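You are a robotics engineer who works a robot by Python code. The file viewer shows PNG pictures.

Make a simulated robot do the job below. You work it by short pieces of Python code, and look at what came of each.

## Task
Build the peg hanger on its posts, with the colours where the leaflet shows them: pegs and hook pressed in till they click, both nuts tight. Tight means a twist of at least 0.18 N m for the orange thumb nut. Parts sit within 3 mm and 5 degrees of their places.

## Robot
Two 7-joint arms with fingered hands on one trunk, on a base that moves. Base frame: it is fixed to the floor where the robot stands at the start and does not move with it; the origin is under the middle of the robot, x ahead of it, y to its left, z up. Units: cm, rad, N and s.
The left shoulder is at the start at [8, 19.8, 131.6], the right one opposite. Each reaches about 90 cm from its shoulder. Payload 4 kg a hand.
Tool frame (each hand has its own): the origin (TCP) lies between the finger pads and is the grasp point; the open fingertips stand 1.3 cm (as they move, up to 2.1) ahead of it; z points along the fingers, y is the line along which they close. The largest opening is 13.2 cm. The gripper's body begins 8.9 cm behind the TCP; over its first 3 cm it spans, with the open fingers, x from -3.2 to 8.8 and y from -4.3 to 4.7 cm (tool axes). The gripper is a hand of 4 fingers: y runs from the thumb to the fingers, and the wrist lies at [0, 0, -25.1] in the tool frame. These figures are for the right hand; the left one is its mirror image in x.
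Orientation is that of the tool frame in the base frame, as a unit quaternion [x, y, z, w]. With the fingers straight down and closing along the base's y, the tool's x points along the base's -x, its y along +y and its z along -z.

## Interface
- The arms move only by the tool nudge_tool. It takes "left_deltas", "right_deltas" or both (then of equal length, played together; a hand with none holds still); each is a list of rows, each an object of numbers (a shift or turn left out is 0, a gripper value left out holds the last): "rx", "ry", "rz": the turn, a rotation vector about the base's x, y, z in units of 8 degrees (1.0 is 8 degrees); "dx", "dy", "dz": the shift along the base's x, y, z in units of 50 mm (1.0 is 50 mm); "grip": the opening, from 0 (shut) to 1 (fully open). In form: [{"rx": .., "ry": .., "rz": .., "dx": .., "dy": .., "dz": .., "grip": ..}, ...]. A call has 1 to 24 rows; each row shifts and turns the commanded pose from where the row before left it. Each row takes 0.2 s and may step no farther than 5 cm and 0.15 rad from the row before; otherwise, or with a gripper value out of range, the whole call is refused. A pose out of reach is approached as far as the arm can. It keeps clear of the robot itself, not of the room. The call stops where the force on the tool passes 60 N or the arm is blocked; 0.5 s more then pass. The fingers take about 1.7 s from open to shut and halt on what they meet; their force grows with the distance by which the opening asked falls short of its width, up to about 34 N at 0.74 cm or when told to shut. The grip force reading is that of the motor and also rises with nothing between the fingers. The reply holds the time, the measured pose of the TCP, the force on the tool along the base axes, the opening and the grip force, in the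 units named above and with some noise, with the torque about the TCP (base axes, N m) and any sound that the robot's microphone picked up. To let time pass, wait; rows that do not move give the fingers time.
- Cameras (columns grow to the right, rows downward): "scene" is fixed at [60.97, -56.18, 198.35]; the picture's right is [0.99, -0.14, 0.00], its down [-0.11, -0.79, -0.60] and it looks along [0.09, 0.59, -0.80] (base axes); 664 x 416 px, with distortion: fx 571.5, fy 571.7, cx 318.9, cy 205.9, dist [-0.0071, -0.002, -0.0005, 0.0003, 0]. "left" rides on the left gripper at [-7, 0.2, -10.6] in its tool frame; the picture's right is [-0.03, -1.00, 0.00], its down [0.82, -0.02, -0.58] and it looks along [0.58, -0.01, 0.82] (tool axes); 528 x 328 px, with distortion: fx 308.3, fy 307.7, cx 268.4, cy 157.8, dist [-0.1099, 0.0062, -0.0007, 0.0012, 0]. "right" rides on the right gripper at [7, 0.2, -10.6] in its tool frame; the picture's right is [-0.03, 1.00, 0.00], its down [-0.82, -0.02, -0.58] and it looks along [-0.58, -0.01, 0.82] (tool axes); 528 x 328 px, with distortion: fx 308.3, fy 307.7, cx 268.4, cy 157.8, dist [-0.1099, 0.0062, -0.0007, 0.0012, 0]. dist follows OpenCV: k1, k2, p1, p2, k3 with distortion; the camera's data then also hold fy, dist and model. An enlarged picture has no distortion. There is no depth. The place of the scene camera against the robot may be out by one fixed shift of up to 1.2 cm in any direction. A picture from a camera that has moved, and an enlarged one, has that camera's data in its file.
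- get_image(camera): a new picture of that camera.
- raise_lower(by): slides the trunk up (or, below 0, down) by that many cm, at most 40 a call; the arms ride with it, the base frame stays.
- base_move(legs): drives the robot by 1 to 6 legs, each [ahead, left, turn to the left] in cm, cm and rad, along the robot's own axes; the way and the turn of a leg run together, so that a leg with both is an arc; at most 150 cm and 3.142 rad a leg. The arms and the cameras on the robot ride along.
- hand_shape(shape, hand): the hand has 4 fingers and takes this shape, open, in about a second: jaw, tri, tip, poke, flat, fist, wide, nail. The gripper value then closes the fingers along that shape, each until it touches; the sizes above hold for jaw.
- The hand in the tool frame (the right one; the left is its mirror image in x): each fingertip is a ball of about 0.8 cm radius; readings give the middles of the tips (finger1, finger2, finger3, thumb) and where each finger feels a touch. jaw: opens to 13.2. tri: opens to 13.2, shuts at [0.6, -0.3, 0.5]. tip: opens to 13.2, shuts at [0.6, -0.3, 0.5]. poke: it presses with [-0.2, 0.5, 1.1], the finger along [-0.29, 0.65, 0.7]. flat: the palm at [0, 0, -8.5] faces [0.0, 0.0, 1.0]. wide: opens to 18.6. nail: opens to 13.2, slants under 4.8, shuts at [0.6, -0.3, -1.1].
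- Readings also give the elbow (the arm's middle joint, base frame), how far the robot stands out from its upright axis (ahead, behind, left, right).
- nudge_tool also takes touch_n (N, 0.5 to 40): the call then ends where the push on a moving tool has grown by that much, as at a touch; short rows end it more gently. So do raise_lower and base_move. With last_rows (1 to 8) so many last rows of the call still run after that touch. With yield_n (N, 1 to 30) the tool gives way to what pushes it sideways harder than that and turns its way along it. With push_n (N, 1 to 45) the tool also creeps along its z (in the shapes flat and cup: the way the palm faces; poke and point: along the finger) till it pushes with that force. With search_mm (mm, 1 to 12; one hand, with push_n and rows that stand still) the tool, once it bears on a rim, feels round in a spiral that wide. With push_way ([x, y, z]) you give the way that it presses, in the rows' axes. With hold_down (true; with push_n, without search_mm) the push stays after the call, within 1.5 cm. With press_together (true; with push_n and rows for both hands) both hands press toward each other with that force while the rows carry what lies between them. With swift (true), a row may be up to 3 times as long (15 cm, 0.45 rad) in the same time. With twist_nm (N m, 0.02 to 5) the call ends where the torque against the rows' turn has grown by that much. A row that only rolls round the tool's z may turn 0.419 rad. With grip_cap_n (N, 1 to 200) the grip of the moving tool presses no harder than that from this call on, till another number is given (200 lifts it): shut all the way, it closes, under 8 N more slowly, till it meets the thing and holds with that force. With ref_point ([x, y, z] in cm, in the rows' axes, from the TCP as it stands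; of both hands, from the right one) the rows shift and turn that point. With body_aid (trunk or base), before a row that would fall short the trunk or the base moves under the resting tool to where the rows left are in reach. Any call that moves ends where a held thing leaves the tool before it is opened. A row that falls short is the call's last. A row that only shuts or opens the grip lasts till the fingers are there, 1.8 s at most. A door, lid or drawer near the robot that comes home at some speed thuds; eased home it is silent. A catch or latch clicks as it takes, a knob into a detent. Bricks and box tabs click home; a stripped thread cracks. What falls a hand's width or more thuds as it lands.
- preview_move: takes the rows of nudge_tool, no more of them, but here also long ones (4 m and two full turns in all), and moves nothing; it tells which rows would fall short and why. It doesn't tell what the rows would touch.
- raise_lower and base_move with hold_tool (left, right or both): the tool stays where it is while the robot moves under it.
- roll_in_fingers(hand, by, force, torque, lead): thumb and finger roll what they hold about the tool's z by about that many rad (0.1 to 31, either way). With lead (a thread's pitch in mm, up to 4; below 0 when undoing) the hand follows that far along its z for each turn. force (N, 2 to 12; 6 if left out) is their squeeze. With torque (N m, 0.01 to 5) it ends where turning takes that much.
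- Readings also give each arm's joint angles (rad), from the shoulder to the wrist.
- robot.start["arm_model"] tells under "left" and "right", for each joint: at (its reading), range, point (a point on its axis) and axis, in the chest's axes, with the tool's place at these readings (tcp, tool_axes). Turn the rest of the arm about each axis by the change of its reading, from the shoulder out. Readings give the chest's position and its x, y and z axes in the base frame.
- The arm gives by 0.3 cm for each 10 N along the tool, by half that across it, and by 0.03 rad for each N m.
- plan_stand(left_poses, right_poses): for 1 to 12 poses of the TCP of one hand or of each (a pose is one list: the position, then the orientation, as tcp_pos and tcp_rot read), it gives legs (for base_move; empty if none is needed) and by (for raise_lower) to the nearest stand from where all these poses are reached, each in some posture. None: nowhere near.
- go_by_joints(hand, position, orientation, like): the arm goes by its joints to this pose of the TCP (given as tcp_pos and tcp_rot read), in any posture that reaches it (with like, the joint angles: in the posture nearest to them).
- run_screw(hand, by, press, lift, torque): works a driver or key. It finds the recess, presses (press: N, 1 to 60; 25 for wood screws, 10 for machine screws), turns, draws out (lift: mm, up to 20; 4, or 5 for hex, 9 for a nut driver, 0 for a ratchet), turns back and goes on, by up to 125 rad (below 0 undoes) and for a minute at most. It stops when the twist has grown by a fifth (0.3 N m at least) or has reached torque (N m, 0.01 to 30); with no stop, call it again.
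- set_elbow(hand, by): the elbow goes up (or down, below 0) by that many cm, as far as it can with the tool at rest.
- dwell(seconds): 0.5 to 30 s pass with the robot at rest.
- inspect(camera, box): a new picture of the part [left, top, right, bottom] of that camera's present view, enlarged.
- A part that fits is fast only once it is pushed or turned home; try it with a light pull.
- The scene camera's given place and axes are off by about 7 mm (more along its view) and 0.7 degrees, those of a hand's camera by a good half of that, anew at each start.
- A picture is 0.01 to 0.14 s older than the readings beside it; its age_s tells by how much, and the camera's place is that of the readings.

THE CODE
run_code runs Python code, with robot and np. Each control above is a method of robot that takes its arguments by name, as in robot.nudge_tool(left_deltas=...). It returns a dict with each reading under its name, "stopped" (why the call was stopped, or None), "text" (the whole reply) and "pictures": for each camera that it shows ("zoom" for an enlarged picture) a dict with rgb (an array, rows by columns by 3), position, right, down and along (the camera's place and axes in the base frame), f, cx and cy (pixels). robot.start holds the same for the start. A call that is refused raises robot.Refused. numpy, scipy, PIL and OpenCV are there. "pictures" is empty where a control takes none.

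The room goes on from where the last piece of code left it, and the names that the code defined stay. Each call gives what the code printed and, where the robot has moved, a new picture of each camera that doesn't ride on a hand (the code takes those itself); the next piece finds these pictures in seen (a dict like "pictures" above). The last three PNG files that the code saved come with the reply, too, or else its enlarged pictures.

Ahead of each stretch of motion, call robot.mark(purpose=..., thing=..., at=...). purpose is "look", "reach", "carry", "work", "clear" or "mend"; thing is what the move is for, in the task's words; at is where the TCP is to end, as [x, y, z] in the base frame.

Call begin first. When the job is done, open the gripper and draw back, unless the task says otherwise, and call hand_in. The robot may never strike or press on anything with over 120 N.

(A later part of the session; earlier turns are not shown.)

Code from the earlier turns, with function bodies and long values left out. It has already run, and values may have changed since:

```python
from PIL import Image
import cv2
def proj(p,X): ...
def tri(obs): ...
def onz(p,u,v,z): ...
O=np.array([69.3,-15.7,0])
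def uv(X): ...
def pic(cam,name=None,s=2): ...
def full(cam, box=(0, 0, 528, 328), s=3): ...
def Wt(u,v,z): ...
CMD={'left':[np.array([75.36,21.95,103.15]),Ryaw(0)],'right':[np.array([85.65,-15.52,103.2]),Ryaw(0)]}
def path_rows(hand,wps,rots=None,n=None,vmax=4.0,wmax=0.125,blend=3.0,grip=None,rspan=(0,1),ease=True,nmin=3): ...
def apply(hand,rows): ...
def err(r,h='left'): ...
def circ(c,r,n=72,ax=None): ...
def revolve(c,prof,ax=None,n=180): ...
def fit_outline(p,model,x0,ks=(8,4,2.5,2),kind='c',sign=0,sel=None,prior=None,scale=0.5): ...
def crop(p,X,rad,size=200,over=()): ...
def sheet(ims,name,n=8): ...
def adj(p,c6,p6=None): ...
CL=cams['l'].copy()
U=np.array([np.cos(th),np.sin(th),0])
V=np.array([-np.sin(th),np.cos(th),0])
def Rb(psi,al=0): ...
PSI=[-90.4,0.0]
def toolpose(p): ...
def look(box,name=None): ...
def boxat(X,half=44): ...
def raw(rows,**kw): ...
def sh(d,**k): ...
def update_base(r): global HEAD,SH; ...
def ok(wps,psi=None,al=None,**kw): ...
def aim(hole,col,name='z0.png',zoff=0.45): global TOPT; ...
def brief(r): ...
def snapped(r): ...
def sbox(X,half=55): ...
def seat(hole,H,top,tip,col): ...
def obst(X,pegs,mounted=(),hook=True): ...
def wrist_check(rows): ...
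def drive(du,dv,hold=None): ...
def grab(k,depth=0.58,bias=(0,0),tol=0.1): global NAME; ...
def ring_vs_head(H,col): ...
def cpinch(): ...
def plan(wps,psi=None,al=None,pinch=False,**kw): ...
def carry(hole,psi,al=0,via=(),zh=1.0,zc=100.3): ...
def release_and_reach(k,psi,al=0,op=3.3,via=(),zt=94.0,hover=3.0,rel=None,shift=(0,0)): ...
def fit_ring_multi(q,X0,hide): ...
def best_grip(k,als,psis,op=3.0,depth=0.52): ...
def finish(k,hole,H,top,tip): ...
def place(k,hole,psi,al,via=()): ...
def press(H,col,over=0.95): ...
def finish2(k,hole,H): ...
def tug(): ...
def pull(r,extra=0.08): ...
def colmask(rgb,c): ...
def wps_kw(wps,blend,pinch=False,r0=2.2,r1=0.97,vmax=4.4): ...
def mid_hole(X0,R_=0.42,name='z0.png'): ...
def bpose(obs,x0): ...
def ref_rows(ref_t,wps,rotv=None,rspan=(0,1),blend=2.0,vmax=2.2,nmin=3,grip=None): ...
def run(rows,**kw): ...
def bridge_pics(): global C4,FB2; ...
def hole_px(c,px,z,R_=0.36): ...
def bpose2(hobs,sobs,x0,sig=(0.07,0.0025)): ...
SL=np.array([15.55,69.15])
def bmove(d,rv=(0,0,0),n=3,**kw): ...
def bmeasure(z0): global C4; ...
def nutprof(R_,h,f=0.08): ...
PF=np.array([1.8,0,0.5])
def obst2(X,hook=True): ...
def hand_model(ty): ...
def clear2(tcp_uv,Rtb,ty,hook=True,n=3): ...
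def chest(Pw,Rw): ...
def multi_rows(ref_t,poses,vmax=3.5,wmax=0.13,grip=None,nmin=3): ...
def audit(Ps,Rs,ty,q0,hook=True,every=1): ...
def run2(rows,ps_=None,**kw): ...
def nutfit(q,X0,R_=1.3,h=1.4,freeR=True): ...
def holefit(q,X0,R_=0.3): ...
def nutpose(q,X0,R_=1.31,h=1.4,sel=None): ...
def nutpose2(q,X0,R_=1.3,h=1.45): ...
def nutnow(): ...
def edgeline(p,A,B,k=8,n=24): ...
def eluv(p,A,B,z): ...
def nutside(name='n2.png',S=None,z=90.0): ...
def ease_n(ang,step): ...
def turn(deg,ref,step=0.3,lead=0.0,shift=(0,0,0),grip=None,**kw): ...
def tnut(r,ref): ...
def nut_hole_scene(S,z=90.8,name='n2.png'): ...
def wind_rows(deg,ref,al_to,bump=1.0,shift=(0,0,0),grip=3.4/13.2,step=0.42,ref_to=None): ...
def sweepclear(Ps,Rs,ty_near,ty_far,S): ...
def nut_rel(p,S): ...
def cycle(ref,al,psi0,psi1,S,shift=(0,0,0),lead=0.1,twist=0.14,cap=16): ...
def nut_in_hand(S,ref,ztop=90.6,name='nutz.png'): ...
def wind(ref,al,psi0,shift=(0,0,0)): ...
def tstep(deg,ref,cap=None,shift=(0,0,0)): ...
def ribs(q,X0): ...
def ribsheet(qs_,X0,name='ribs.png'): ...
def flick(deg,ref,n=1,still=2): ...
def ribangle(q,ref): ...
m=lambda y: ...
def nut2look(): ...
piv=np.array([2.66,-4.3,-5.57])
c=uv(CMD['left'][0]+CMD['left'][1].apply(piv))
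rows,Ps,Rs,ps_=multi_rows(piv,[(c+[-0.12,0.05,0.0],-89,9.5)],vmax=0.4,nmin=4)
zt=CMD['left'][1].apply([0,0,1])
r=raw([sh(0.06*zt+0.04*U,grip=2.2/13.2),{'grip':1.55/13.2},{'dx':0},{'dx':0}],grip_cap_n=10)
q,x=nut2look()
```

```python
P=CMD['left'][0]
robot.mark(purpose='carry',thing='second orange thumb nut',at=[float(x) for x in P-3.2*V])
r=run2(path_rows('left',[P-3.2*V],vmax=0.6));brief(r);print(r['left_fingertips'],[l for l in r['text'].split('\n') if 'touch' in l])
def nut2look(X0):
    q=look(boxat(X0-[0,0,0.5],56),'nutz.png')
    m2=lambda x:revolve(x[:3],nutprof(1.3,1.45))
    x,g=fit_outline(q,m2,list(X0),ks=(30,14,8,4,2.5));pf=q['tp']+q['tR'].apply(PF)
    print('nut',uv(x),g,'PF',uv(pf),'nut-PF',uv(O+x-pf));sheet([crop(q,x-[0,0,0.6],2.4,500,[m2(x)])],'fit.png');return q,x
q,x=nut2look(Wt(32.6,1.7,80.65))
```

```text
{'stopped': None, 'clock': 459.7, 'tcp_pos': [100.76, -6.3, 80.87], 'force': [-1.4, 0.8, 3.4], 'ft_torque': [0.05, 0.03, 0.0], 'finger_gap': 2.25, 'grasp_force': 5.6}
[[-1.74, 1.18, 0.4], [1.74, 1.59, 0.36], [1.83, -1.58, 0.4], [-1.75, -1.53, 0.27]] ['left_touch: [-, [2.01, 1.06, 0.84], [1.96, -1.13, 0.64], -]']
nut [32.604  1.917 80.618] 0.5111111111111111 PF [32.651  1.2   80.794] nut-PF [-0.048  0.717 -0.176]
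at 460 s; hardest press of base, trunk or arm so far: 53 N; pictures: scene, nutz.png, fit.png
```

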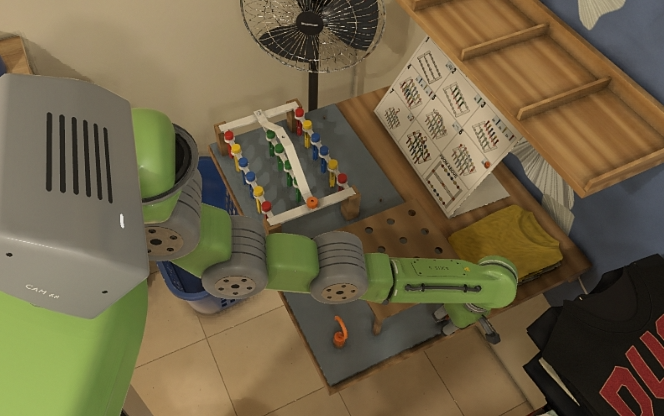

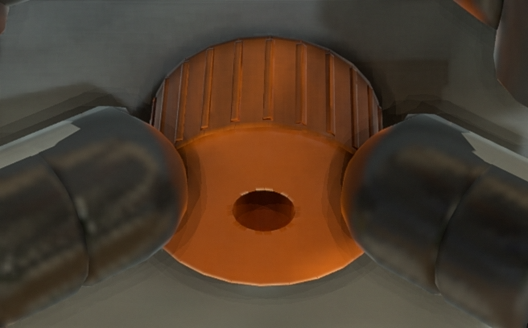

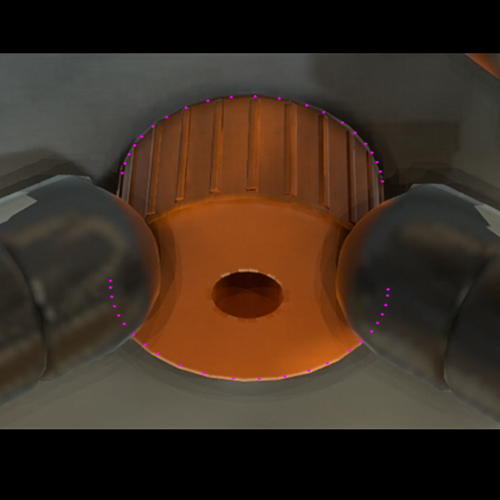

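```python
pf=uv(q['tp']+q['tR'].apply(PF));cf=uv(CMD['left'][0]+CMD['left'][1].apply(PF));print(cf,pf)
t=cf+np.array([-0.04,0.64,-0.45])
rows,Ps,Rs,ps_=multi_rows(PF,[(cf+[-0.02,0.35,0.05],-89.5,1),(t,-90,-6)],vmax=1.0,grip=3.3/13.2,nmin=4)
audit(Ps,Rs,2.45,np.array(r['left_joint angles']));print(len(rows))
robot.mark(purpose='reach',thing='second orange thumb nut',at=[float(x) for x in Ps[-1]])
r=run2([{'grip':3.3/13.2}]+rows,ps_);brief(r);print([l for l in r['text'].split('\n') if 'touch' in l])
q,x=nut2look(Wt(32.6,1.85,80.65))
```

```text
[32.696  1.146 80.851] [32.651  1.2   80.794]
[(0.35, 'mat'), (0.61, 'board'), (0.78, 'legs'), (10.53, 'leaflet'), (12.83, 'shelf')]
[(-0.06, 0.58, 16.9, 19.2, 0.94, 0.0), (0.02, 0.45, 15.0, 19.8, 0.84, 0.0), (0.08, 0.39, 14.2, 20.2, 0.75, 0.0)]
4
{'stopped': None, 'clock': 461.8, 'tcp_pos': [100.29, -5.51, 80.93], 'force': [1.1, -0.2, -0.2], 'ft_torque': [0.04, -0.01, -0.01], 'finger_gap': 3.22, 'grasp_force': 0.1}
[]
nut [32.583  1.936 80.817] 0.9111111111111111 PF [32.555  1.94  80.387] nut-PF [ 0.028 -0.004  0.43 ]
at 462 s; hardest press of base, trunk or arm so far: 53 N; pictures: scene, nutz.png, fit.png
```

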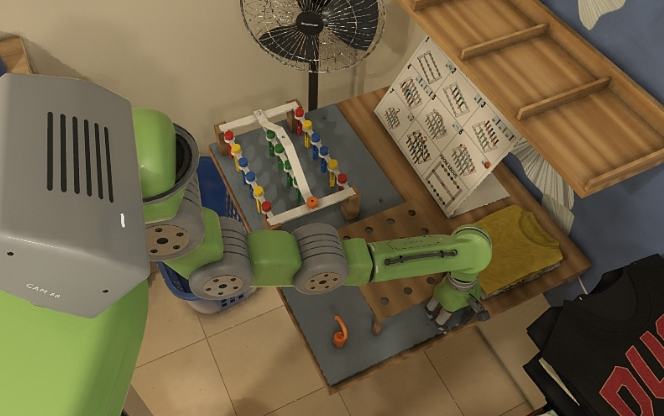

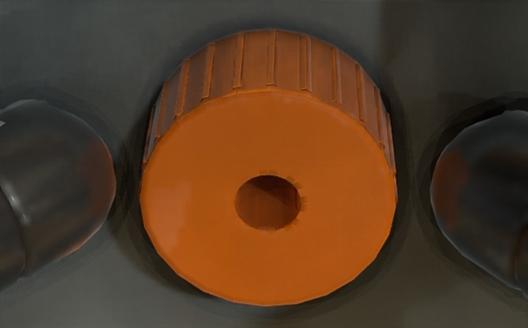

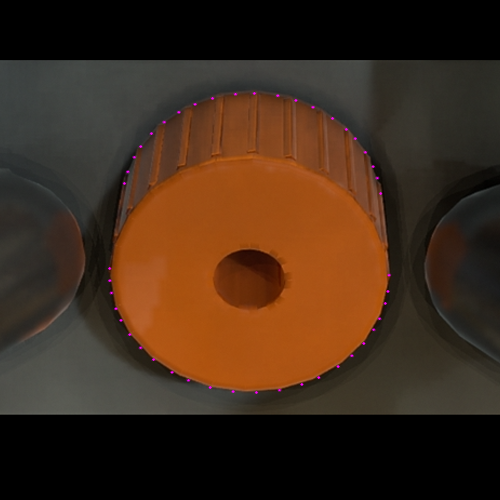

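```python
r=raw([{'grip':0.0},{'dx':0},{'dx':0}],grip_cap_n=16);brief(r);print(r['left_fingertips'],[l for l in r['text'].split('\n') if 'touch' in l])
P=CMD['left'][0]
rows=path_rows('left',[P+[0,0,5]-0.3*V,P+[0,0,9.5]-0.3*V,P+[0,0,14]+2.0*V],vmax=3.0,blend=2.0)
w=np.array([np.linalg.norm([a['dx'],a['dy'],a['dz']]) for a in rows]);w/=w.sum()
rr=[dict(dz=float(k*5/5)) for k in w]
print(robot.preview_move(left_deltas=rows,right_deltas=rr)['text'].split('\n')[0])
robot.mark(purpose='carry',thing='second orange thumb nut',at=[float(x) for x in Wt(15.55,69.15,91)])
r=robot.nudge_tool(left_deltas=rows,right_deltas=rr);apply('left',rows);brief(r);print(r['right_tcp_pos'],[l for l in r['text'].split('\n') if 'touch' in l or 'heard' in l])
q,x=nut2look(Wt(32.6,3.9,94.75))
```

```text
{'stopped': None, 'clock': 467.3, 'tcp_pos': [100.28, -5.5, 80.93], 'force': [-0.8, 0.6, -0.6], 'ft_torque': [0.04, 0.01, 0.04], 'finger_gap': 0.68, 'grasp_force': 16.1}
[[-1.76, 0.5, 0.45], [1.78, 1.77, 0.5], [1.8, -1.68, 0.44], [-1.83, -0.49, 0.41]] ['left_touch: [-, [1.75, 1.44, 0.49], [1.8, -1.2, 0.5], -]']
right hand would fall short: row 5, 6 (row 5: joint 3, 6 at its end (1 is at the shoulder); short by 0.7 cm and 0.0 rad; the last pose is in reach with the trunk moved by 5.0 cm; with body_aid the robot looks for a place from which the rows are in reach)
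{'stopped': None, 'clock': 469.2, 'tcp_pos': [99.93, -3.94, 94.37], 'force': [-0.1, -0.6, 0.0], 'ft_torque': [-0.01, 0.05, 0.03], 'finger_gap': 0.65, 'grasp_force': 15.8}
[87.51, -48.42, 104.87] ['left_touch: [-, [1.67, 1.27, 0.5], [1.76, -1.26, 0.55], -]']
nut [32.666  3.539 95.191] 0.5888888888888889 PF [32.6    3.543 93.578] nut-PF [ 0.066 -0.004  1.612]
at 469 s; hardest press of base, trunk or arm so far: 53 N; pictures: scene, nutz.png, fit.png
```

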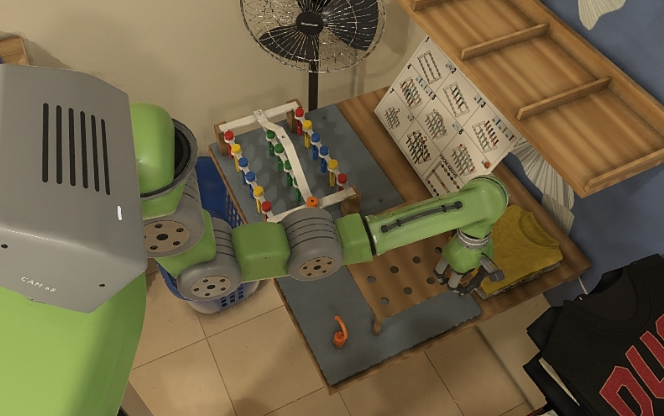

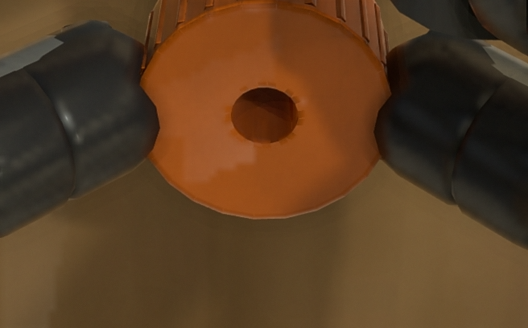

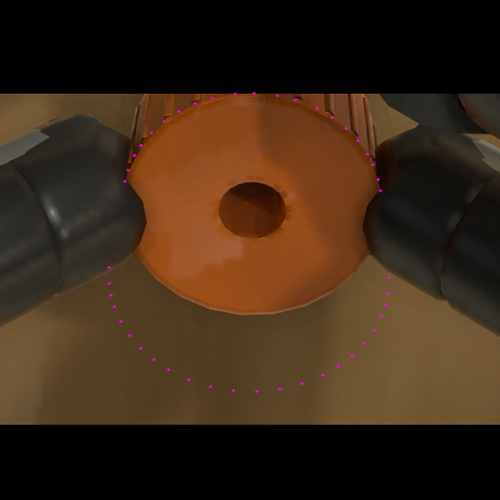

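```python
s0=uv(SH);r=drive(-23.0-s0[0],33.0-s0[1]);print(r['chest position'],uv(r['right_tcp_pos']),r['robot x, y, heading'],[l for l in r['text'].split('\n') if 'touch' in l or 'heard' in l])
RF=np.array([1.8,0.0,0.5])
d=nut_in_hand(SL,RF)
print(PSI,(CMD['left'][1]*Rb(*PSI).inv()).as_rotvec()*57.3)
rows,Ps,Rs,ps_=multi_rows(PF,[((25.5,38,98.0),-35,-6),((21.0,57,99.0),35,-6),((16.2,68.0,97.0),72,-6),((15.55,69.15,95.6),76,-6)],vmax=3.8)
audit(Ps,Rs,1.8,np.array(r['left_joint angles']));print(len(rows),wrist_check(rows),robot.preview_move(left_deltas=rows)['text'].split('\n')[0])
```

```text
shoulder [-23.089  32.63  135.76 ] tcp [28.175 20.116 94.441] None [] [0.115, 0.253, 0.998] [0.038, -0.361, 1.662]
[29.68, -11.39, 135.76] [  2.828 -18.573 104.9  ] [29.54, -11.43, 0.005] ['left_touch: [-, [1.71, 1.35, 0.53], [1.88, -1.24, 0.55], -]']
nut top - pinch (base) [0.07 0.01 0.32] tool [-0.05  0.07 -0.32] axis [-0.01 -0.    1.  ] 0.77 0.331 top [28.19 21.55 93.94]
[np.float64(-90.0), np.float64(-6.0)] [-0.251  0.09   0.196]
[(4.22, 'bridge'), (4.89, 'studs'), (4.94, 'board'), (6.2, 'bars'), (6.39, 'rails')]
[(0.12, 0.27, 12.2, 20.2, 0.94, 0.0), (0.17, 0.21, 11.2, 20.3, 1.07, 0.0), (0.26, 0.13, 9.8, 20.2, 1.28, 0.0), (0.35, 0.07, 8.9, 20.1, 1.47, 0.0), (0.44, 0.03, 8.3, 19.9, 1.64, 0.0), (0.52, 0.02, 8.1, 19.9, 1.82, 0.0), (0.61, 0.03, 8.1, 19.9, 1.99, 0.0), (0.69, 0.05, 8.4, 20.2, 2.16, 0.0), (0.78, 0.09, 8.9, 20.8, 2.34, 0.0), (0.87, 0.15, 9.4, 21.6, 2.5, 0.0), (0.97, 0.21, 9.7, 22.5, 2.66, 0.0), (1.04, 0.27, 10.0, 23.5, 2.77, 0.0)]
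23 (np.float64(10.352752510034335), np.float64(54.428898260933614)) every row is in reach
at 476 s; hardest press of base, trunk or arm so far: 53 N; pictures: scene, nutz.png, fit.png
```

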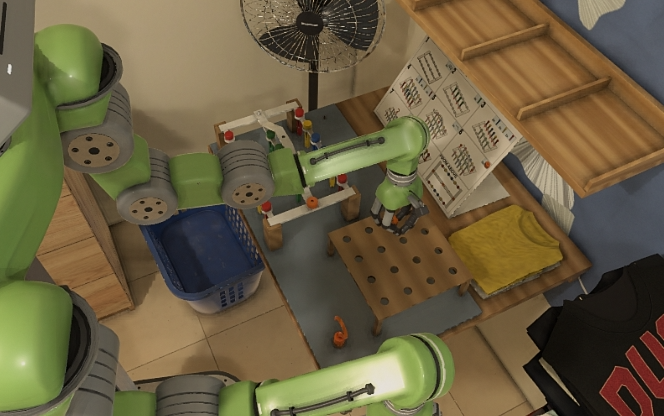

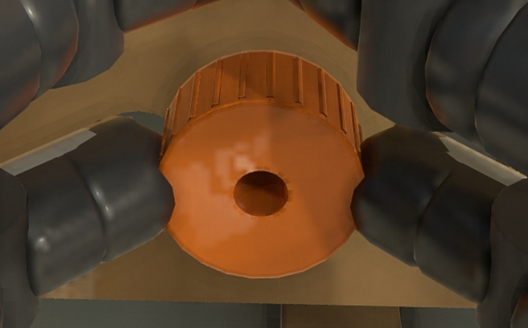

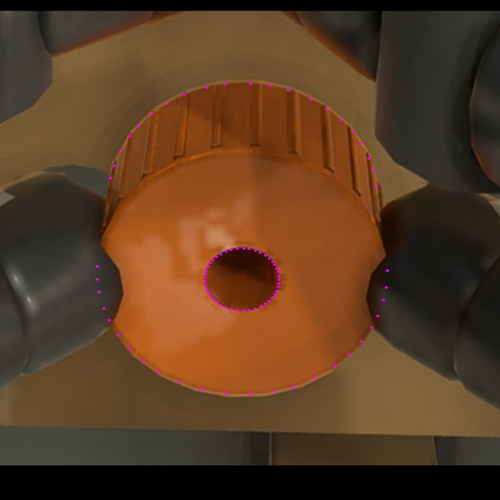

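```python
rows,Ps,Rs,ps_=multi_rows(PF,[((25.5,38,97.5),-35,-6),((21.0,57,98.5),35,-6),((16.3,68.0,96.5),72,-6),((15.55,69.15,95.05),77,-6)],vmax=3.8)
audit(Ps,Rs,1.8,np.array(r['left_joint angles']));print(len(rows))
r=run2(rows,ps_);brief(r);print(r['left_joint angles'],err(r),[l for l in r['text'].split('\n') if 'touch' in l or 'allow' in l])
qF=adj(full('left',(90,0,440,230),3),CL);qF['tp'],qF['tR']=toolpose(pic('left'));Image.fromarray(qF['rgb']).save('left_now.png')
qs=look(boxat(Wt(15.55,69.15,90.0),44),'studz.png')
ps=nutside('n2.png',SL,91)
```

```text
[(3.91, 'bridge'), (4.36, 'studs'), (4.94, 'board'), (5.65, 'bars'), (5.85, 'rails')]
[(0.12, 0.27, 12.2, 20.2, 0.94, 0.0), (0.17, 0.21, 11.2, 20.3, 1.07, 0.0), (0.26, 0.13, 9.8, 20.2, 1.27, 0.0), (0.35, 0.07, 8.8, 20.1, 1.46, 0.0), (0.44, 0.03, 8.2, 19.9, 1.64, 0.0), (0.53, 0.02, 8.0, 19.8, 1.81, 0.0), (0.61, 0.03, 8.1, 19.9, 1.99, 0.0), (0.7, 0.05, 8.4, 20.2, 2.16, 0.0), (0.78, 0.09, 8.9, 20.8, 2.34, 0.0), (0.88, 0.15, 9.4, 21.6, 2.5, 0.0), (0.97, 0.22, 9.8, 22.7, 2.65, 0.0), (1.04, 0.27, 10.0, 23.6, 2.78, 0.0)]
23
{'stopped': None, 'clock': 482.9, 'tcp_pos': [62.8, 56.56, 96.01], 'force': [0.3, -0.4, 0.0], 'ft_torque': [0.01, 0.0, 0.0], 'finger_gap': 0.65, 'grasp_force': 16.0}
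[1.056, 0.267, 1.159, 0.284, 0.599, -1.99, 2.813] (array([-0.021, -0.065,  0.275]), array([-0.249,  0.148, -0.087])) ['left_touch: [-, [1.7, 1.3, 0.46], [1.61, -1.21, 0.52], -]', "left joints allow a turn about the tool's z of: [6.109, -0.175]"]
at 486 s; hardest press of base, trunk or arm so far: 53 N; pictures: scene, left_now.png, studz.png, n2.png
```

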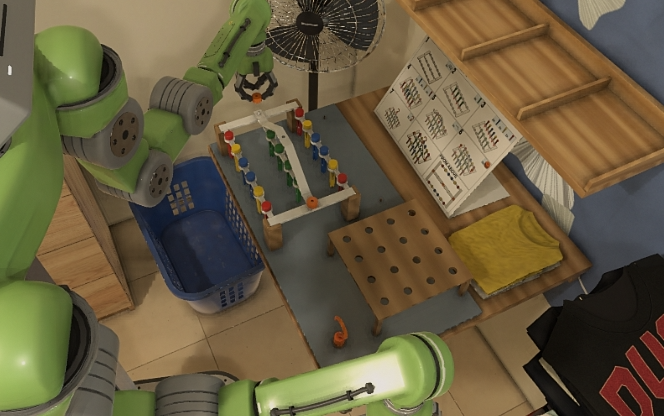

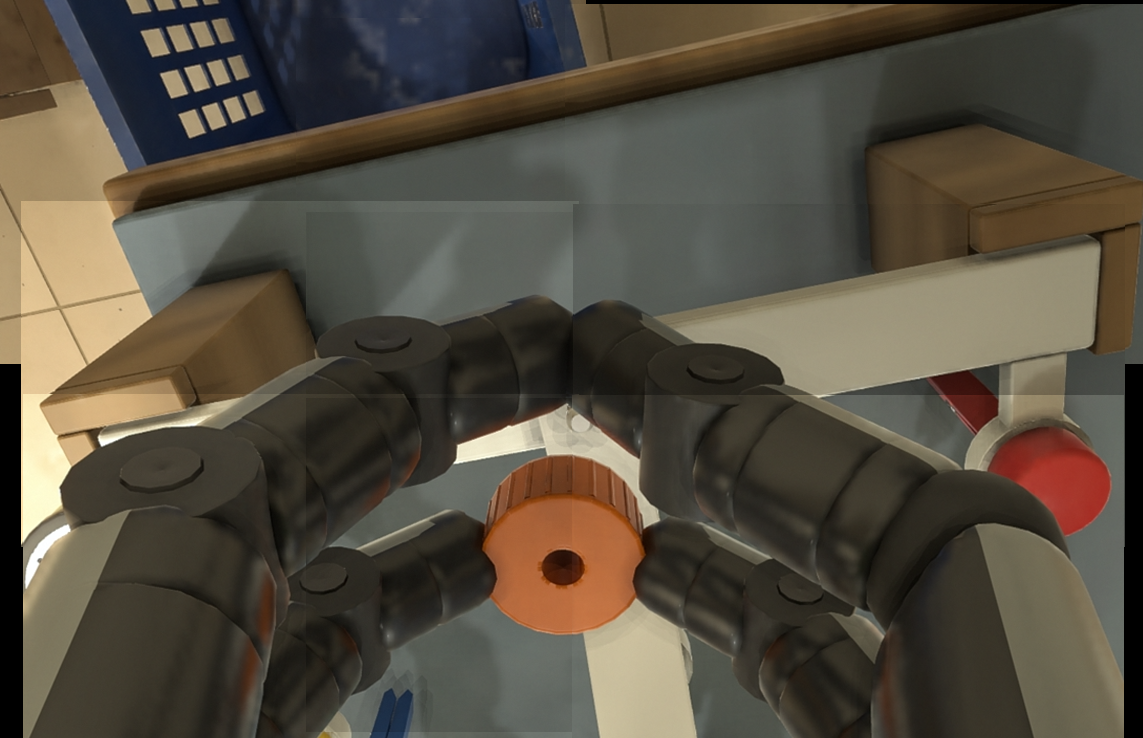

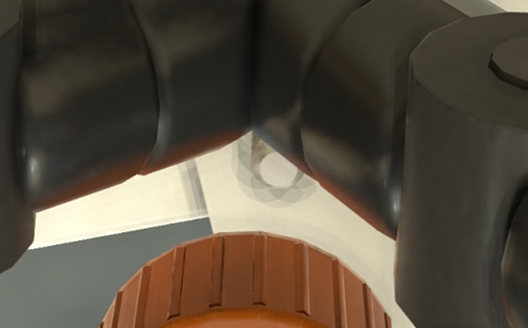

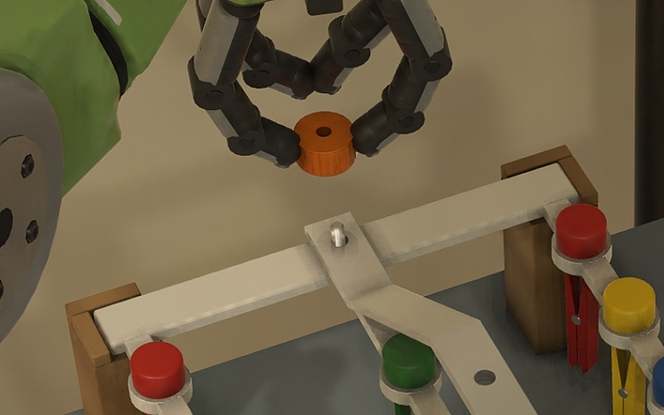

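```python
S_=onz(qs,279,170,90.1);print('stud (hand cam)',uv(S_))
d=nut_in_hand(SL,RF);tp,tR=toolpose(pic('left'));top=tp+tR.apply(RF)+d;print('nut top',uv(top))
hp=proj(qs,top)
def circfit(p,px,z,R_):
    X=onz(p,*px,z);m=lambda x:circ(np.array([x[0],x[1],z]),x[2],180)
    y,g=fit_outline(p,m,[X[0],X[1],R_],ks=(4,2.5,2));return proj(p,np.array([y[0],y[1],z])),y[2],g
h_s,_,g1=circfit(ps,(324,131),95.6,0.33);s_s,rs_,g2=circfit(ps,(338,227),90.1,0.2);s_h,rh_,g3=circfit(qs,(279,170),90.1,0.2);print(h_s,s_s,s_h,g1,g2,g3,rs_,rh_)
A,ra=tri([(qs,*hp),(ps,*h_s)]);B,rb=tri([(qs,*s_h),(ps,*s_s)]);print(uv(A),ra,uv(B),rb,'stud-nut',uv(O+B-A))
# with the scene camera shifted so that the nut agrees
ps_c=dict(ps);ps_c['position']=ps['position']+(top-onz(ps,*h_s,top[2]));B2,rb=tri([(qs,*s_h),(ps_c,*s_s)]);print(uv(B2),rb,'stud-nut',uv(O+B2-top),'hand only',uv(O+onz(qs,*s_h,90.1)-top))
Image.fromarray(cv2.resize(ps['rgb'][100:260,280:400],None,fx=5,fy=5,interpolation=cv2.INTER_CUBIC)).save('n2.png')
```

```text
stud (hand cam) [15.651 69.169 90.1  ]
nut top - pinch (base) [-0.09  0.1   0.37] tool [-0.14  0.08 -0.35] axis [ 0.   -0.02  1.  ] 0.78 0.332 top [15.42 69.18 95.54]
nut top [15.417 69.178 95.536]
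[323.233 131.121] [340.21  226.194] [277.856 168.842] 1.0 0.6888888888888889 0.7666666666666667 0.15642707170416068 0.1993161083210412
[15.444 69.2   95.581] [0.02 0.02] [15.709 69.096 89.955] [0.08 0.08] stud-nut [ 0.265 -0.104 -5.626]
[15.684 69.079 89.902] [0.06 0.06] stud-nut [ 0.267 -0.098 -5.634] hand only [ 0.225  0.007 -5.436]
at 488 s; hardest press of base, trunk or arm so far: 53 N; pictures: nutz.png, fit.png, n2.png
```

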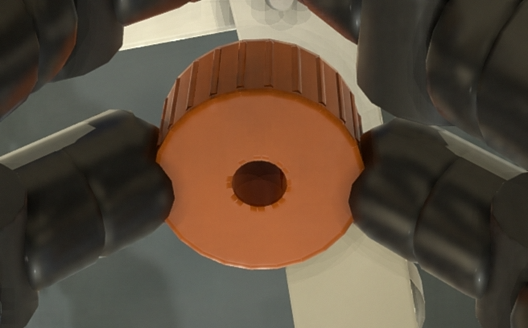

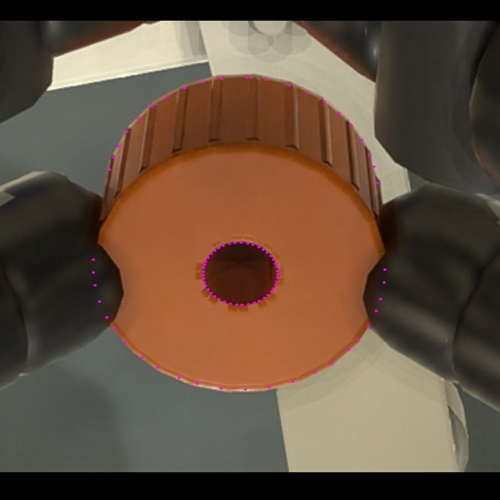

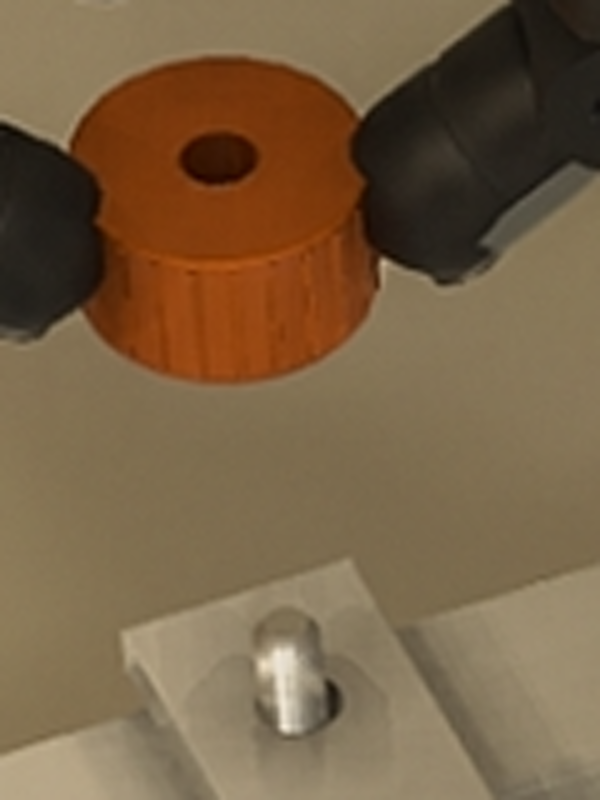

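```python
s_s=np.array([337.0,224.6]);B2,rb=tri([(qs,*s_h),(ps_c,*s_s)]);dd=B2-top;print(uv(O+dd),rb)
STUD_S=(ps,s_s);P=CMD['left'][0];d=dd+[0,0,1.45+0.35]
r=run2(path_rows('left',[P+d*[1,1,0.5],P+d],vmax=1.4,blend=1.0));brief(r)
ps2=nutside('n2.png',SL,91);h2,_,g=circfit(ps2,proj(ps_c,top+d),91.9,0.33)
dn=nut_in_hand(SL,RF);tp,tR=toolpose(pic('left'));top2=tp+tR.apply(RF)+dn
print('scene hole px',h2,'wanted',proj(ps_c,top+d),g,'top2',uv(top2),'stud',uv(B2))
qG=adj(full('left',(90,0,440,230),3),CL);Image.fromarray(qG['rgb']).save('left_now.png')
```

```text
[ 0.213 -0.043 -5.553] [0. 0.]
{'stopped': None, 'clock': 491.7, 'tcp_pos': [63.16, 56.63, 91.92], 'force': [-0.1, -0.5, -0.6], 'ft_torque': [0.01, -0.01, 0.0], 'finger_gap': 0.65, 'grasp_force': 16.1}
nut top - pinch (base) [-0.09  0.1   0.35] tool [-0.14  0.08 -0.34] axis [ 0.02 -0.    1.  ] 0.76 0.331 top [15.64 69.15 91.62]
scene hole px [335.166 198.645] wanted [334.233 194.651] 1.0 top2 [15.642 69.147 91.635] stud [15.63  69.134 89.983]
at 493 s; hardest press of base, trunk or arm so far: 53 N; pictures: scene, nutz.png, fit.png, left_now.png
```

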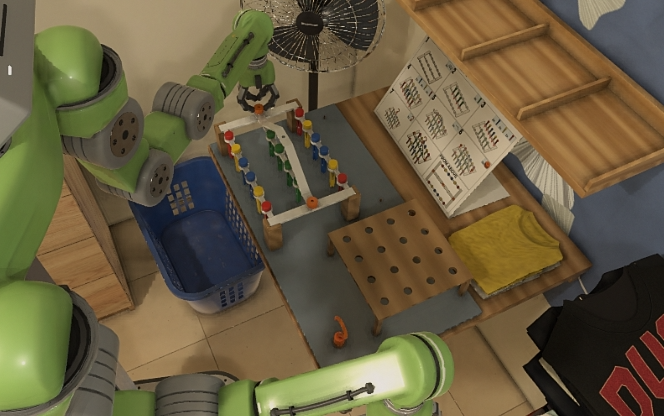

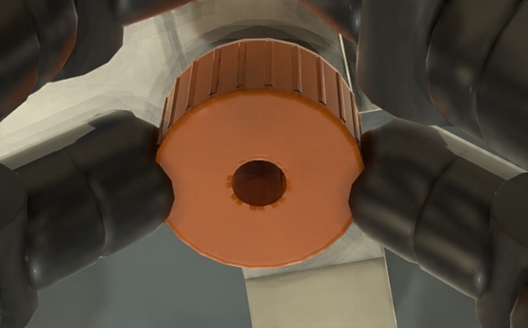

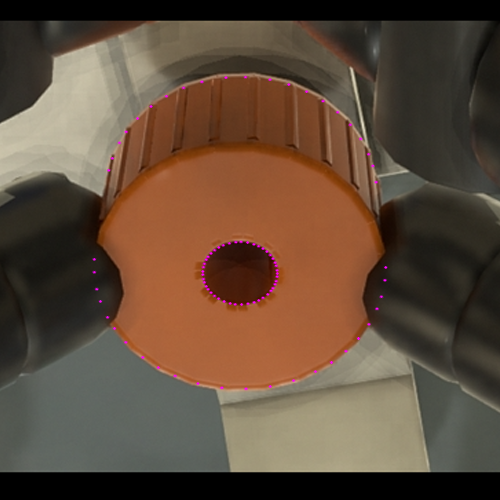

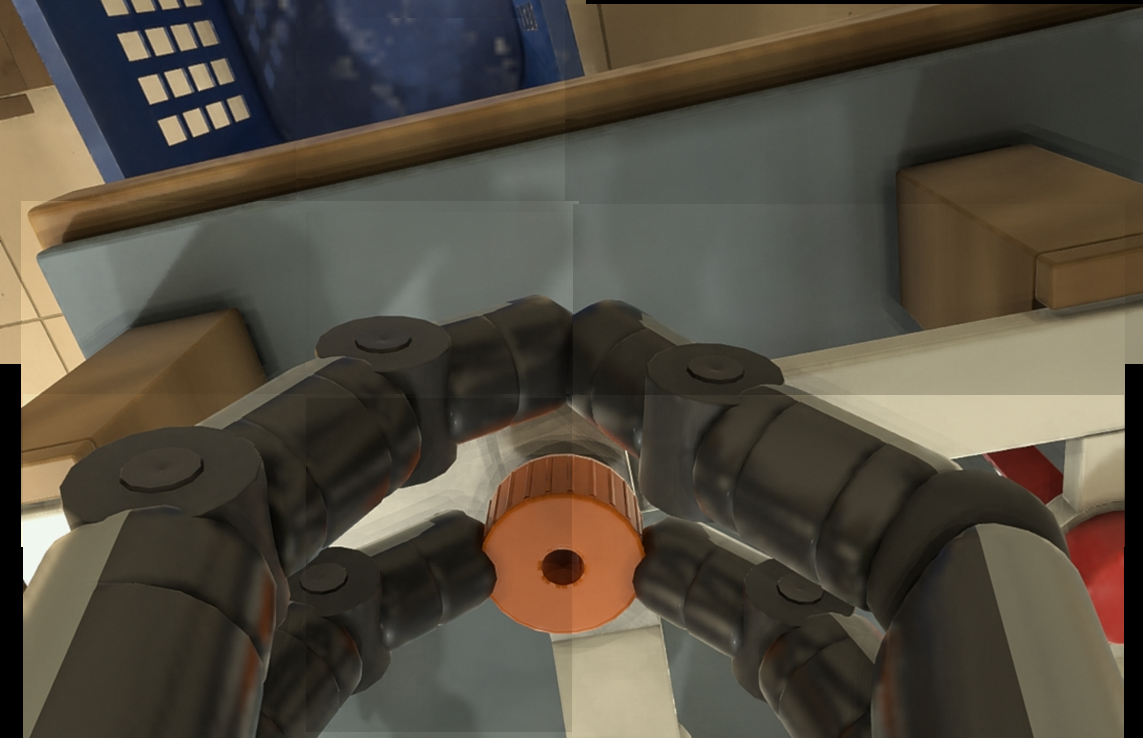

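```python
rows=[sh(0.03*V+[0,0,-0.1])]+[sh([0,0,-0.12]) for i in range(10)]
z0=r['left_tcp_pos'][2]
r=run2(rows,touch_n=3);brief(r);print([l for l in r['text'].split('\n') if 'touch' in l])
ps3=nutside('n2.png',SL,91);h3,_,g=circfit(ps3,h2+[1.3,14],90.9,0.33);print(h3,g,'moved px',h3-h2,'px per cm down',proj(ps_c,top2-[0,0,1])-proj(ps_c,top2))
dn=nut_in_hand(SL,RF)
```

```text
STOP stopped in row 11 (left hand): the force on the tool changed by as much as was asked; the commanded pose now lies on the row's line, as far along as the tool got
{'stopped': "stopped in row 11 (left hand): the force on the tool changed by as much as was asked; the commanded pose now lies on the row's line, as far along as the tool got", 'clock': 498.2, 'tcp_pos': [63.01, 56.58, 91.06], 'force': [-0.4, -1.7, 0.6], 'ft_torque': [-0.04, 0.01, 0.0], 'finger_gap': 0.66, 'grasp_force': 15.7}
['left_touch: [-, [1.7, 1.4, 0.59], [1.73, -1.21, 0.52], -]']
[335.547 212.351] 1.0 moved px [ 0.382 13.706] px per cm down [ 1.552 16.682]
nut top - pinch (base) [-0.12  0.2   0.52] tool [-0.26  0.1  -0.5 ] axis [-0.    0.02  1.  ] 0.71 0.325 top [15.71 69.23 90.83]
at 499 s; hardest press of base, trunk or arm so far: 53 N; pictures: scene, n2.png, nutz.png, fit.png
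```

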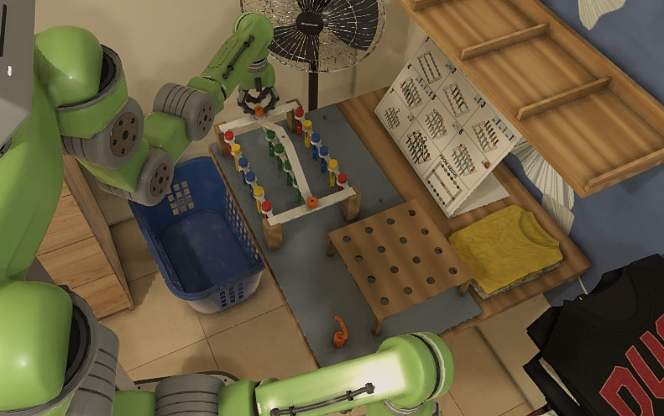

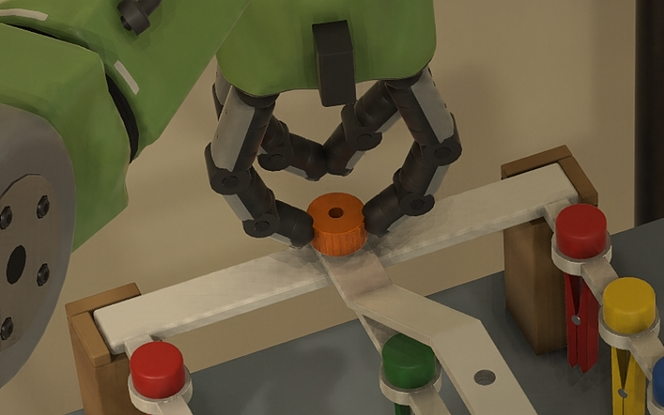

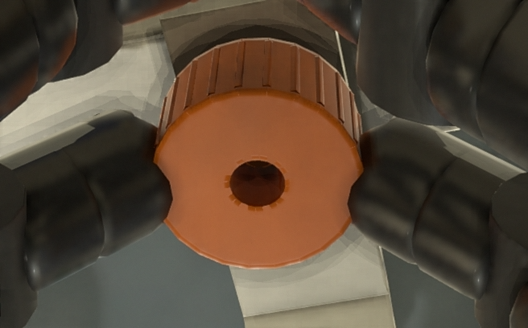

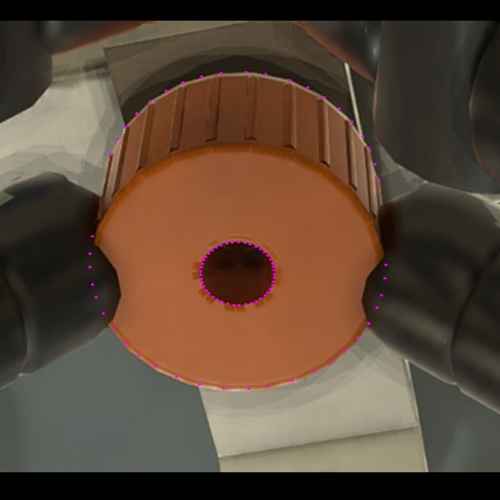

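```python
print(PSI,(CMD['left'][1]*Rb(*PSI).inv()).as_rotvec()*57.3,r['left_joint angles'])
RF2=np.array([1.70,0.07,0.5])
def nut_relL(p,px=(336,213)):
    c,_,g=circfit(p,px,90.8,0.33);hole=onz(p,*c,90.8);reds=[]
    for px_ in [(158,362),(583,224)]:
        c0=onz(p,*px_,90.05);mm=lambda y:revolve([y[0],y[1],90.05],[(y[2]-0.15,0),(y[2],-0.15),(y[2],-1.4)])
        y,gg=fit_outline(p,mm,[c0[0],c0[1],1.1],ks=(10,5,3,2));reds.append(uv([y[0],y[1],y[2]]))
    d=uv(hole)[:2]-np.mean(reds,0)[:2];w=uv(hole)-uv(p['position']);w=w[:2]/-w[2]
    return np.round(d,3),round(float(d@w/(w@w)),3),np.round(np.mean(reds,0),3),round(g,2)
print(nut_relL(ps3))
robot.mark(purpose='work',thing='second orange thumb nut',at=[float(x) for x in CMD['left'][0]])
r=turn(-335,RF2,step=0.28,lead=0.17,shift=(0,-0.04,0),swift=True,twist_nm=0.2)
ps4=nutside('n2.png',SL,91);print(nut_relL(ps4));dn=nut_in_hand(SL,RF)
```

```text
[np.float64(77.0), np.float64(-6.0)] [-0.097  0.097 -0.121] [1.054, 0.283, 1.03, 0.298, 0.529, -1.85, 2.751]
(array([0.057, 4.14 ]), 3.801, array([15.597, 64.988,  1.077]), 1.0)
turned -335 psi -258.0 stop None F [1.3, -0.7, 2.2] T [-0.05, -0.02, 0.01] Tnut -0.004 tcp z 90.9 j7 -2.904 clock 503.8 ['left_touch: [-, [1.73, 1.32, 0.49], [1.58, -1.12, 0.52], -]']
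(array([0.029, 4.05 ]), 3.711, array([15.592, 65.058,  1.076]), 0.94)
nut top - pinch (base) [-0.22  0.24  0.58] tool [-0.37  0.08 -0.55] axis [-0.01  0.03  1.  ] 0.7 0.323 top [15.66 69.31 90.76]
at 504 s; hardest press of base, trunk or arm so far: 53 N; pictures: scene, n2.png, nutz.png, fit.png
```

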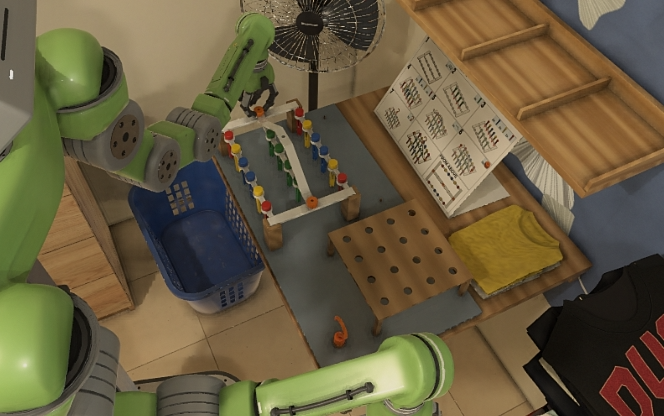

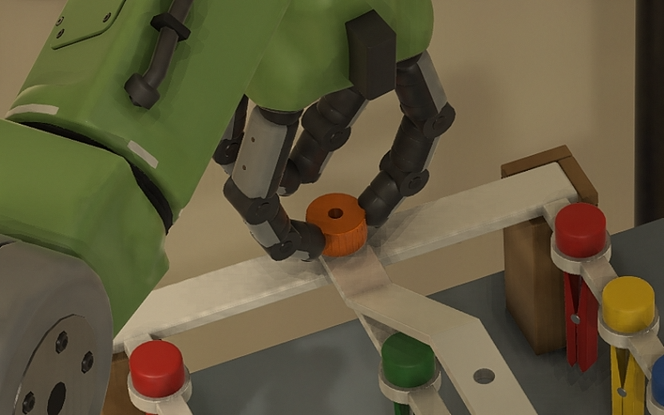

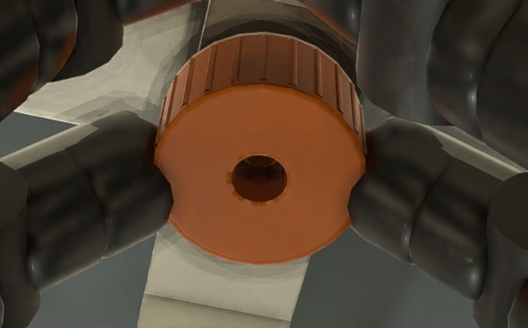

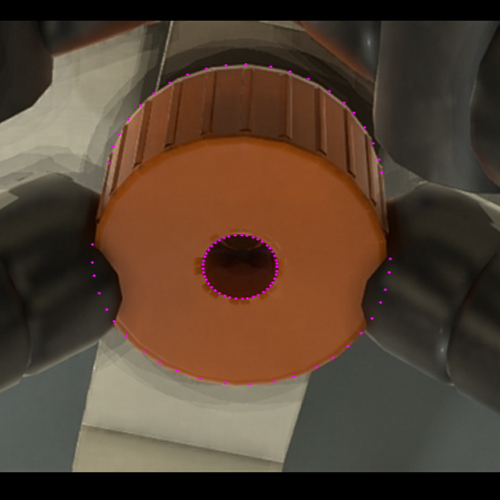

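```python
RFc=np.array([1.8,0.05,0.5])
def wind2(ref,ref_to,al,psi0,shift=(0,0,0),close=None):
    rows,Ps,Rs,ps_=wind_rows(psi0-PSI[0],ref,al,bump=1.1,shift=shift,ref_to=ref_to)
    t=robot.preview_move(left_deltas=rows)['text'].split('\n')[0]
    if 'every row' not in t: raise RuntimeError(t)
    print(sweepclear(Ps,Rs,2.5,2.5,SL))
    r=raw([{'grip':3.4/13.2}]+rows,swift=True);PSI[:]=ps_;brief(r);print([l for l in r['text'].split('\n') if 'touch' in l or 'heard' in l or 'leant' in l]);return r
r=wind2(np.array([1.63,0.07,0.5]),RFc,-6,78,shift=(0.03,-0.02,0.14))
dn=nut_in_hand(SL,RF)
```

```text
[(0.7, 'bridge'), (0.79, 'bars'), (1.5, 'rails')]
{'stopped': None, 'clock': 511.6, 'tcp_pos': [62.97, 56.44, 90.8], 'force': [-0.4, 0.1, -0.3], 'ft_torque': [-0.01, 0.0, 0.0], 'finger_gap': 3.38, 'grasp_force': 0.0}
[]
nut top - pinch (base) [-0.1   0.26  0.6 ] tool [-0.33  0.07 -0.57] axis [-0.01  0.03  1.  ] 0.9 0.323 top [15.78 69.3  90.76]
at 512 s; hardest press of base, trunk or arm so far: 53 N; pictures: scene, nutz.png, fit.png
```

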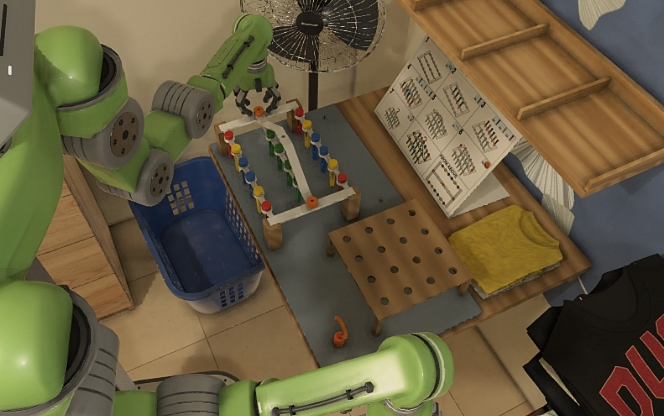

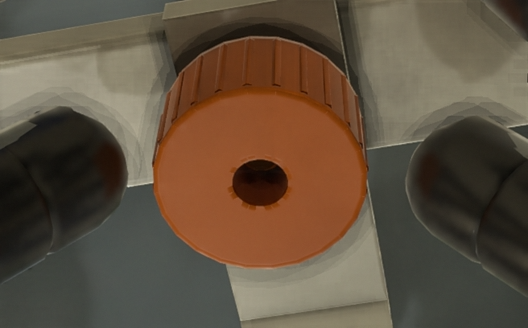

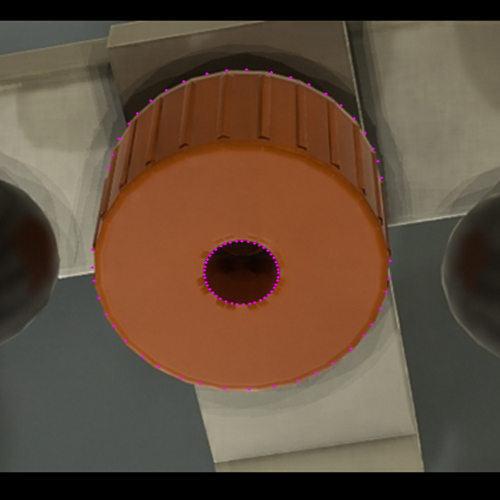

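```python
r=raw([sh([-0.05,0.2,0.15],grip=2.9/13.2),{'dx':0},{'grip':0.0},{'dx':0}],grip_cap_n=16);brief(r);print([l for l in r['text'].split('\n') if 'touch' in l])
dn=nut_in_hand(SL,RF)
r=turn(-335,RFc,step=0.3,lead=0.1,swift=True,twist_nm=0.16)
ps4=nutside('n2.png',SL,91);print(nut_relL(ps4,(336,215)));dn=nut_in_hand(SL,RF)
```

```text
{'stopped': None, 'clock': 514.3, 'tcp_pos': [62.92, 56.78, 91.05], 'force': [0.0, -0.4, -1.0], 'ft_torque': [0.02, 0.02, -0.01], 'finger_gap': 0.39, 'grasp_force': 16.1}
['left_touch: [-, [1.8, 1.21, 0.53], [1.79, -1.07, 0.35], -]']
nut top - pinch (base) [-0.1   0.06  0.47] tool [-0.12  0.09 -0.46] axis [-0.01  0.03  1.  ] 0.76 0.321 top [15.63 69.27 90.85]
turned -335 psi -257.0 stop None F [0.8, 0.4, -1.5] T [0.01, 0.02, 0.05] Tnut 0.034 tcp z 91.06 j7 -2.89 clock 518.9 ['left_touch: [-, [1.79, 1.32, 0.56], [1.94, -1.14, 0.4], -]']
(array([-0.001,  3.978]), 3.635, array([15.6  , 65.172,  1.079]), 1.0)
nut top - pinch (base) [-0.11 -0.    0.45] tool [-0.1   0.09 -0.44] axis [-0.04  0.03  1.  ] 0.69 0.32 top [15.63 69.3  90.84]
at 519 s; hardest press of base, trunk or arm so far: 53 N; pictures: scene, n2.png, nutz.png, fit.png
```

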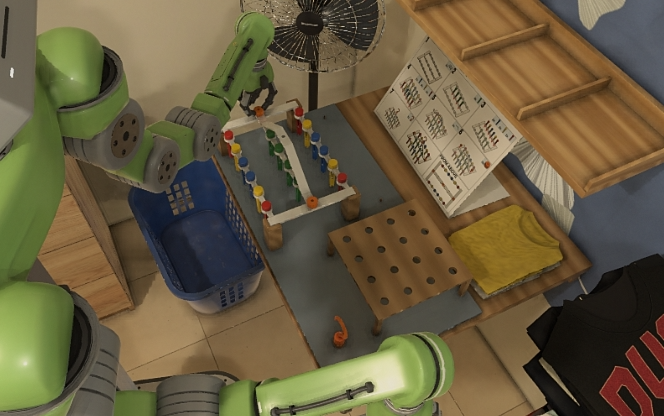

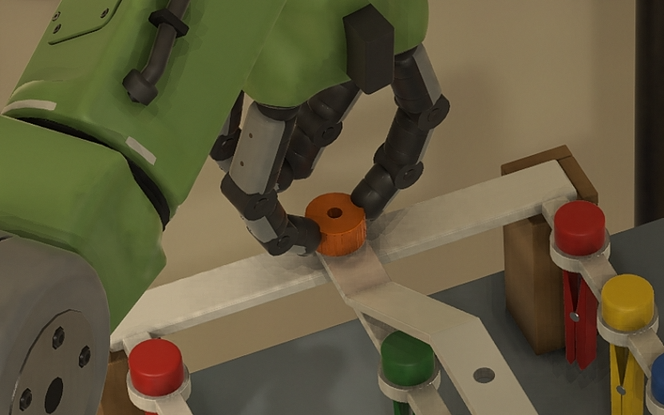

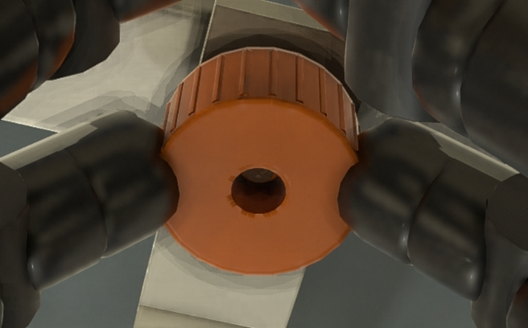

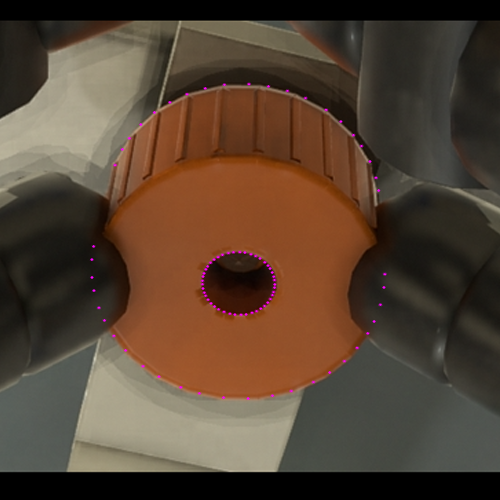

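```python
def cycle2(S,pre=(0,0,0),shift=(0,0,0),psi0=78,cap=16):
    pre=np.array(pre,float);keep=CMD['left'][0].copy();CMD['left'][0]=keep+pre
    rows,Ps,Rs,ps_=wind_rows(psi0-PSI[0],RFc,-6,bump=1.1,shift=shift);CMD['left'][0]=keep
    t=robot.preview_move(left_deltas=[sh(pre)]+rows)['text'].split('\n')[0]
    if 'every row' not in t: raise RuntimeError(t)
    r=raw(([sh(pre)] if pre.any() else [])+[{'grip':3.4/13.2}]+rows,swift=True);PSI[:]=ps_;brief(r);print([l for l in r['text'].split('\n') if 'touch' in l or 'heard' in l or 'leant' in l]);return r
r=cycle2(SL,pre=(0,0,-0.15),shift=(-0.03,-0.03,0.0))
dn=nut_in_hand(SL,RF);ps4=nutside('n2.png',SL,91);print(nut_relL(ps4,(336,216)))
```

```text
{'stopped': None, 'clock': 523.6, 'tcp_pos': [62.87, 56.87, 90.97], 'force': [-0.2, -0.4, 0.0], 'ft_torque': [0.02, -0.01, 0.01], 'finger_gap': 3.41, 'grasp_force': 0.1}
[]
nut top - pinch (base) [-0.02  0.03  0.44] tool [-0.08  0.02 -0.44] axis [-0.01  0.04  1.  ] 0.82 0.321 top [15.65 69.34 90.63]
(array([-0.005,  3.965]), 3.626, array([15.577, 65.081,  1.075]), 1.0)
at 524 s; hardest press of base, trunk or arm so far: 53 N; pictures: scene, nutz.png, fit.png, n2.png
```

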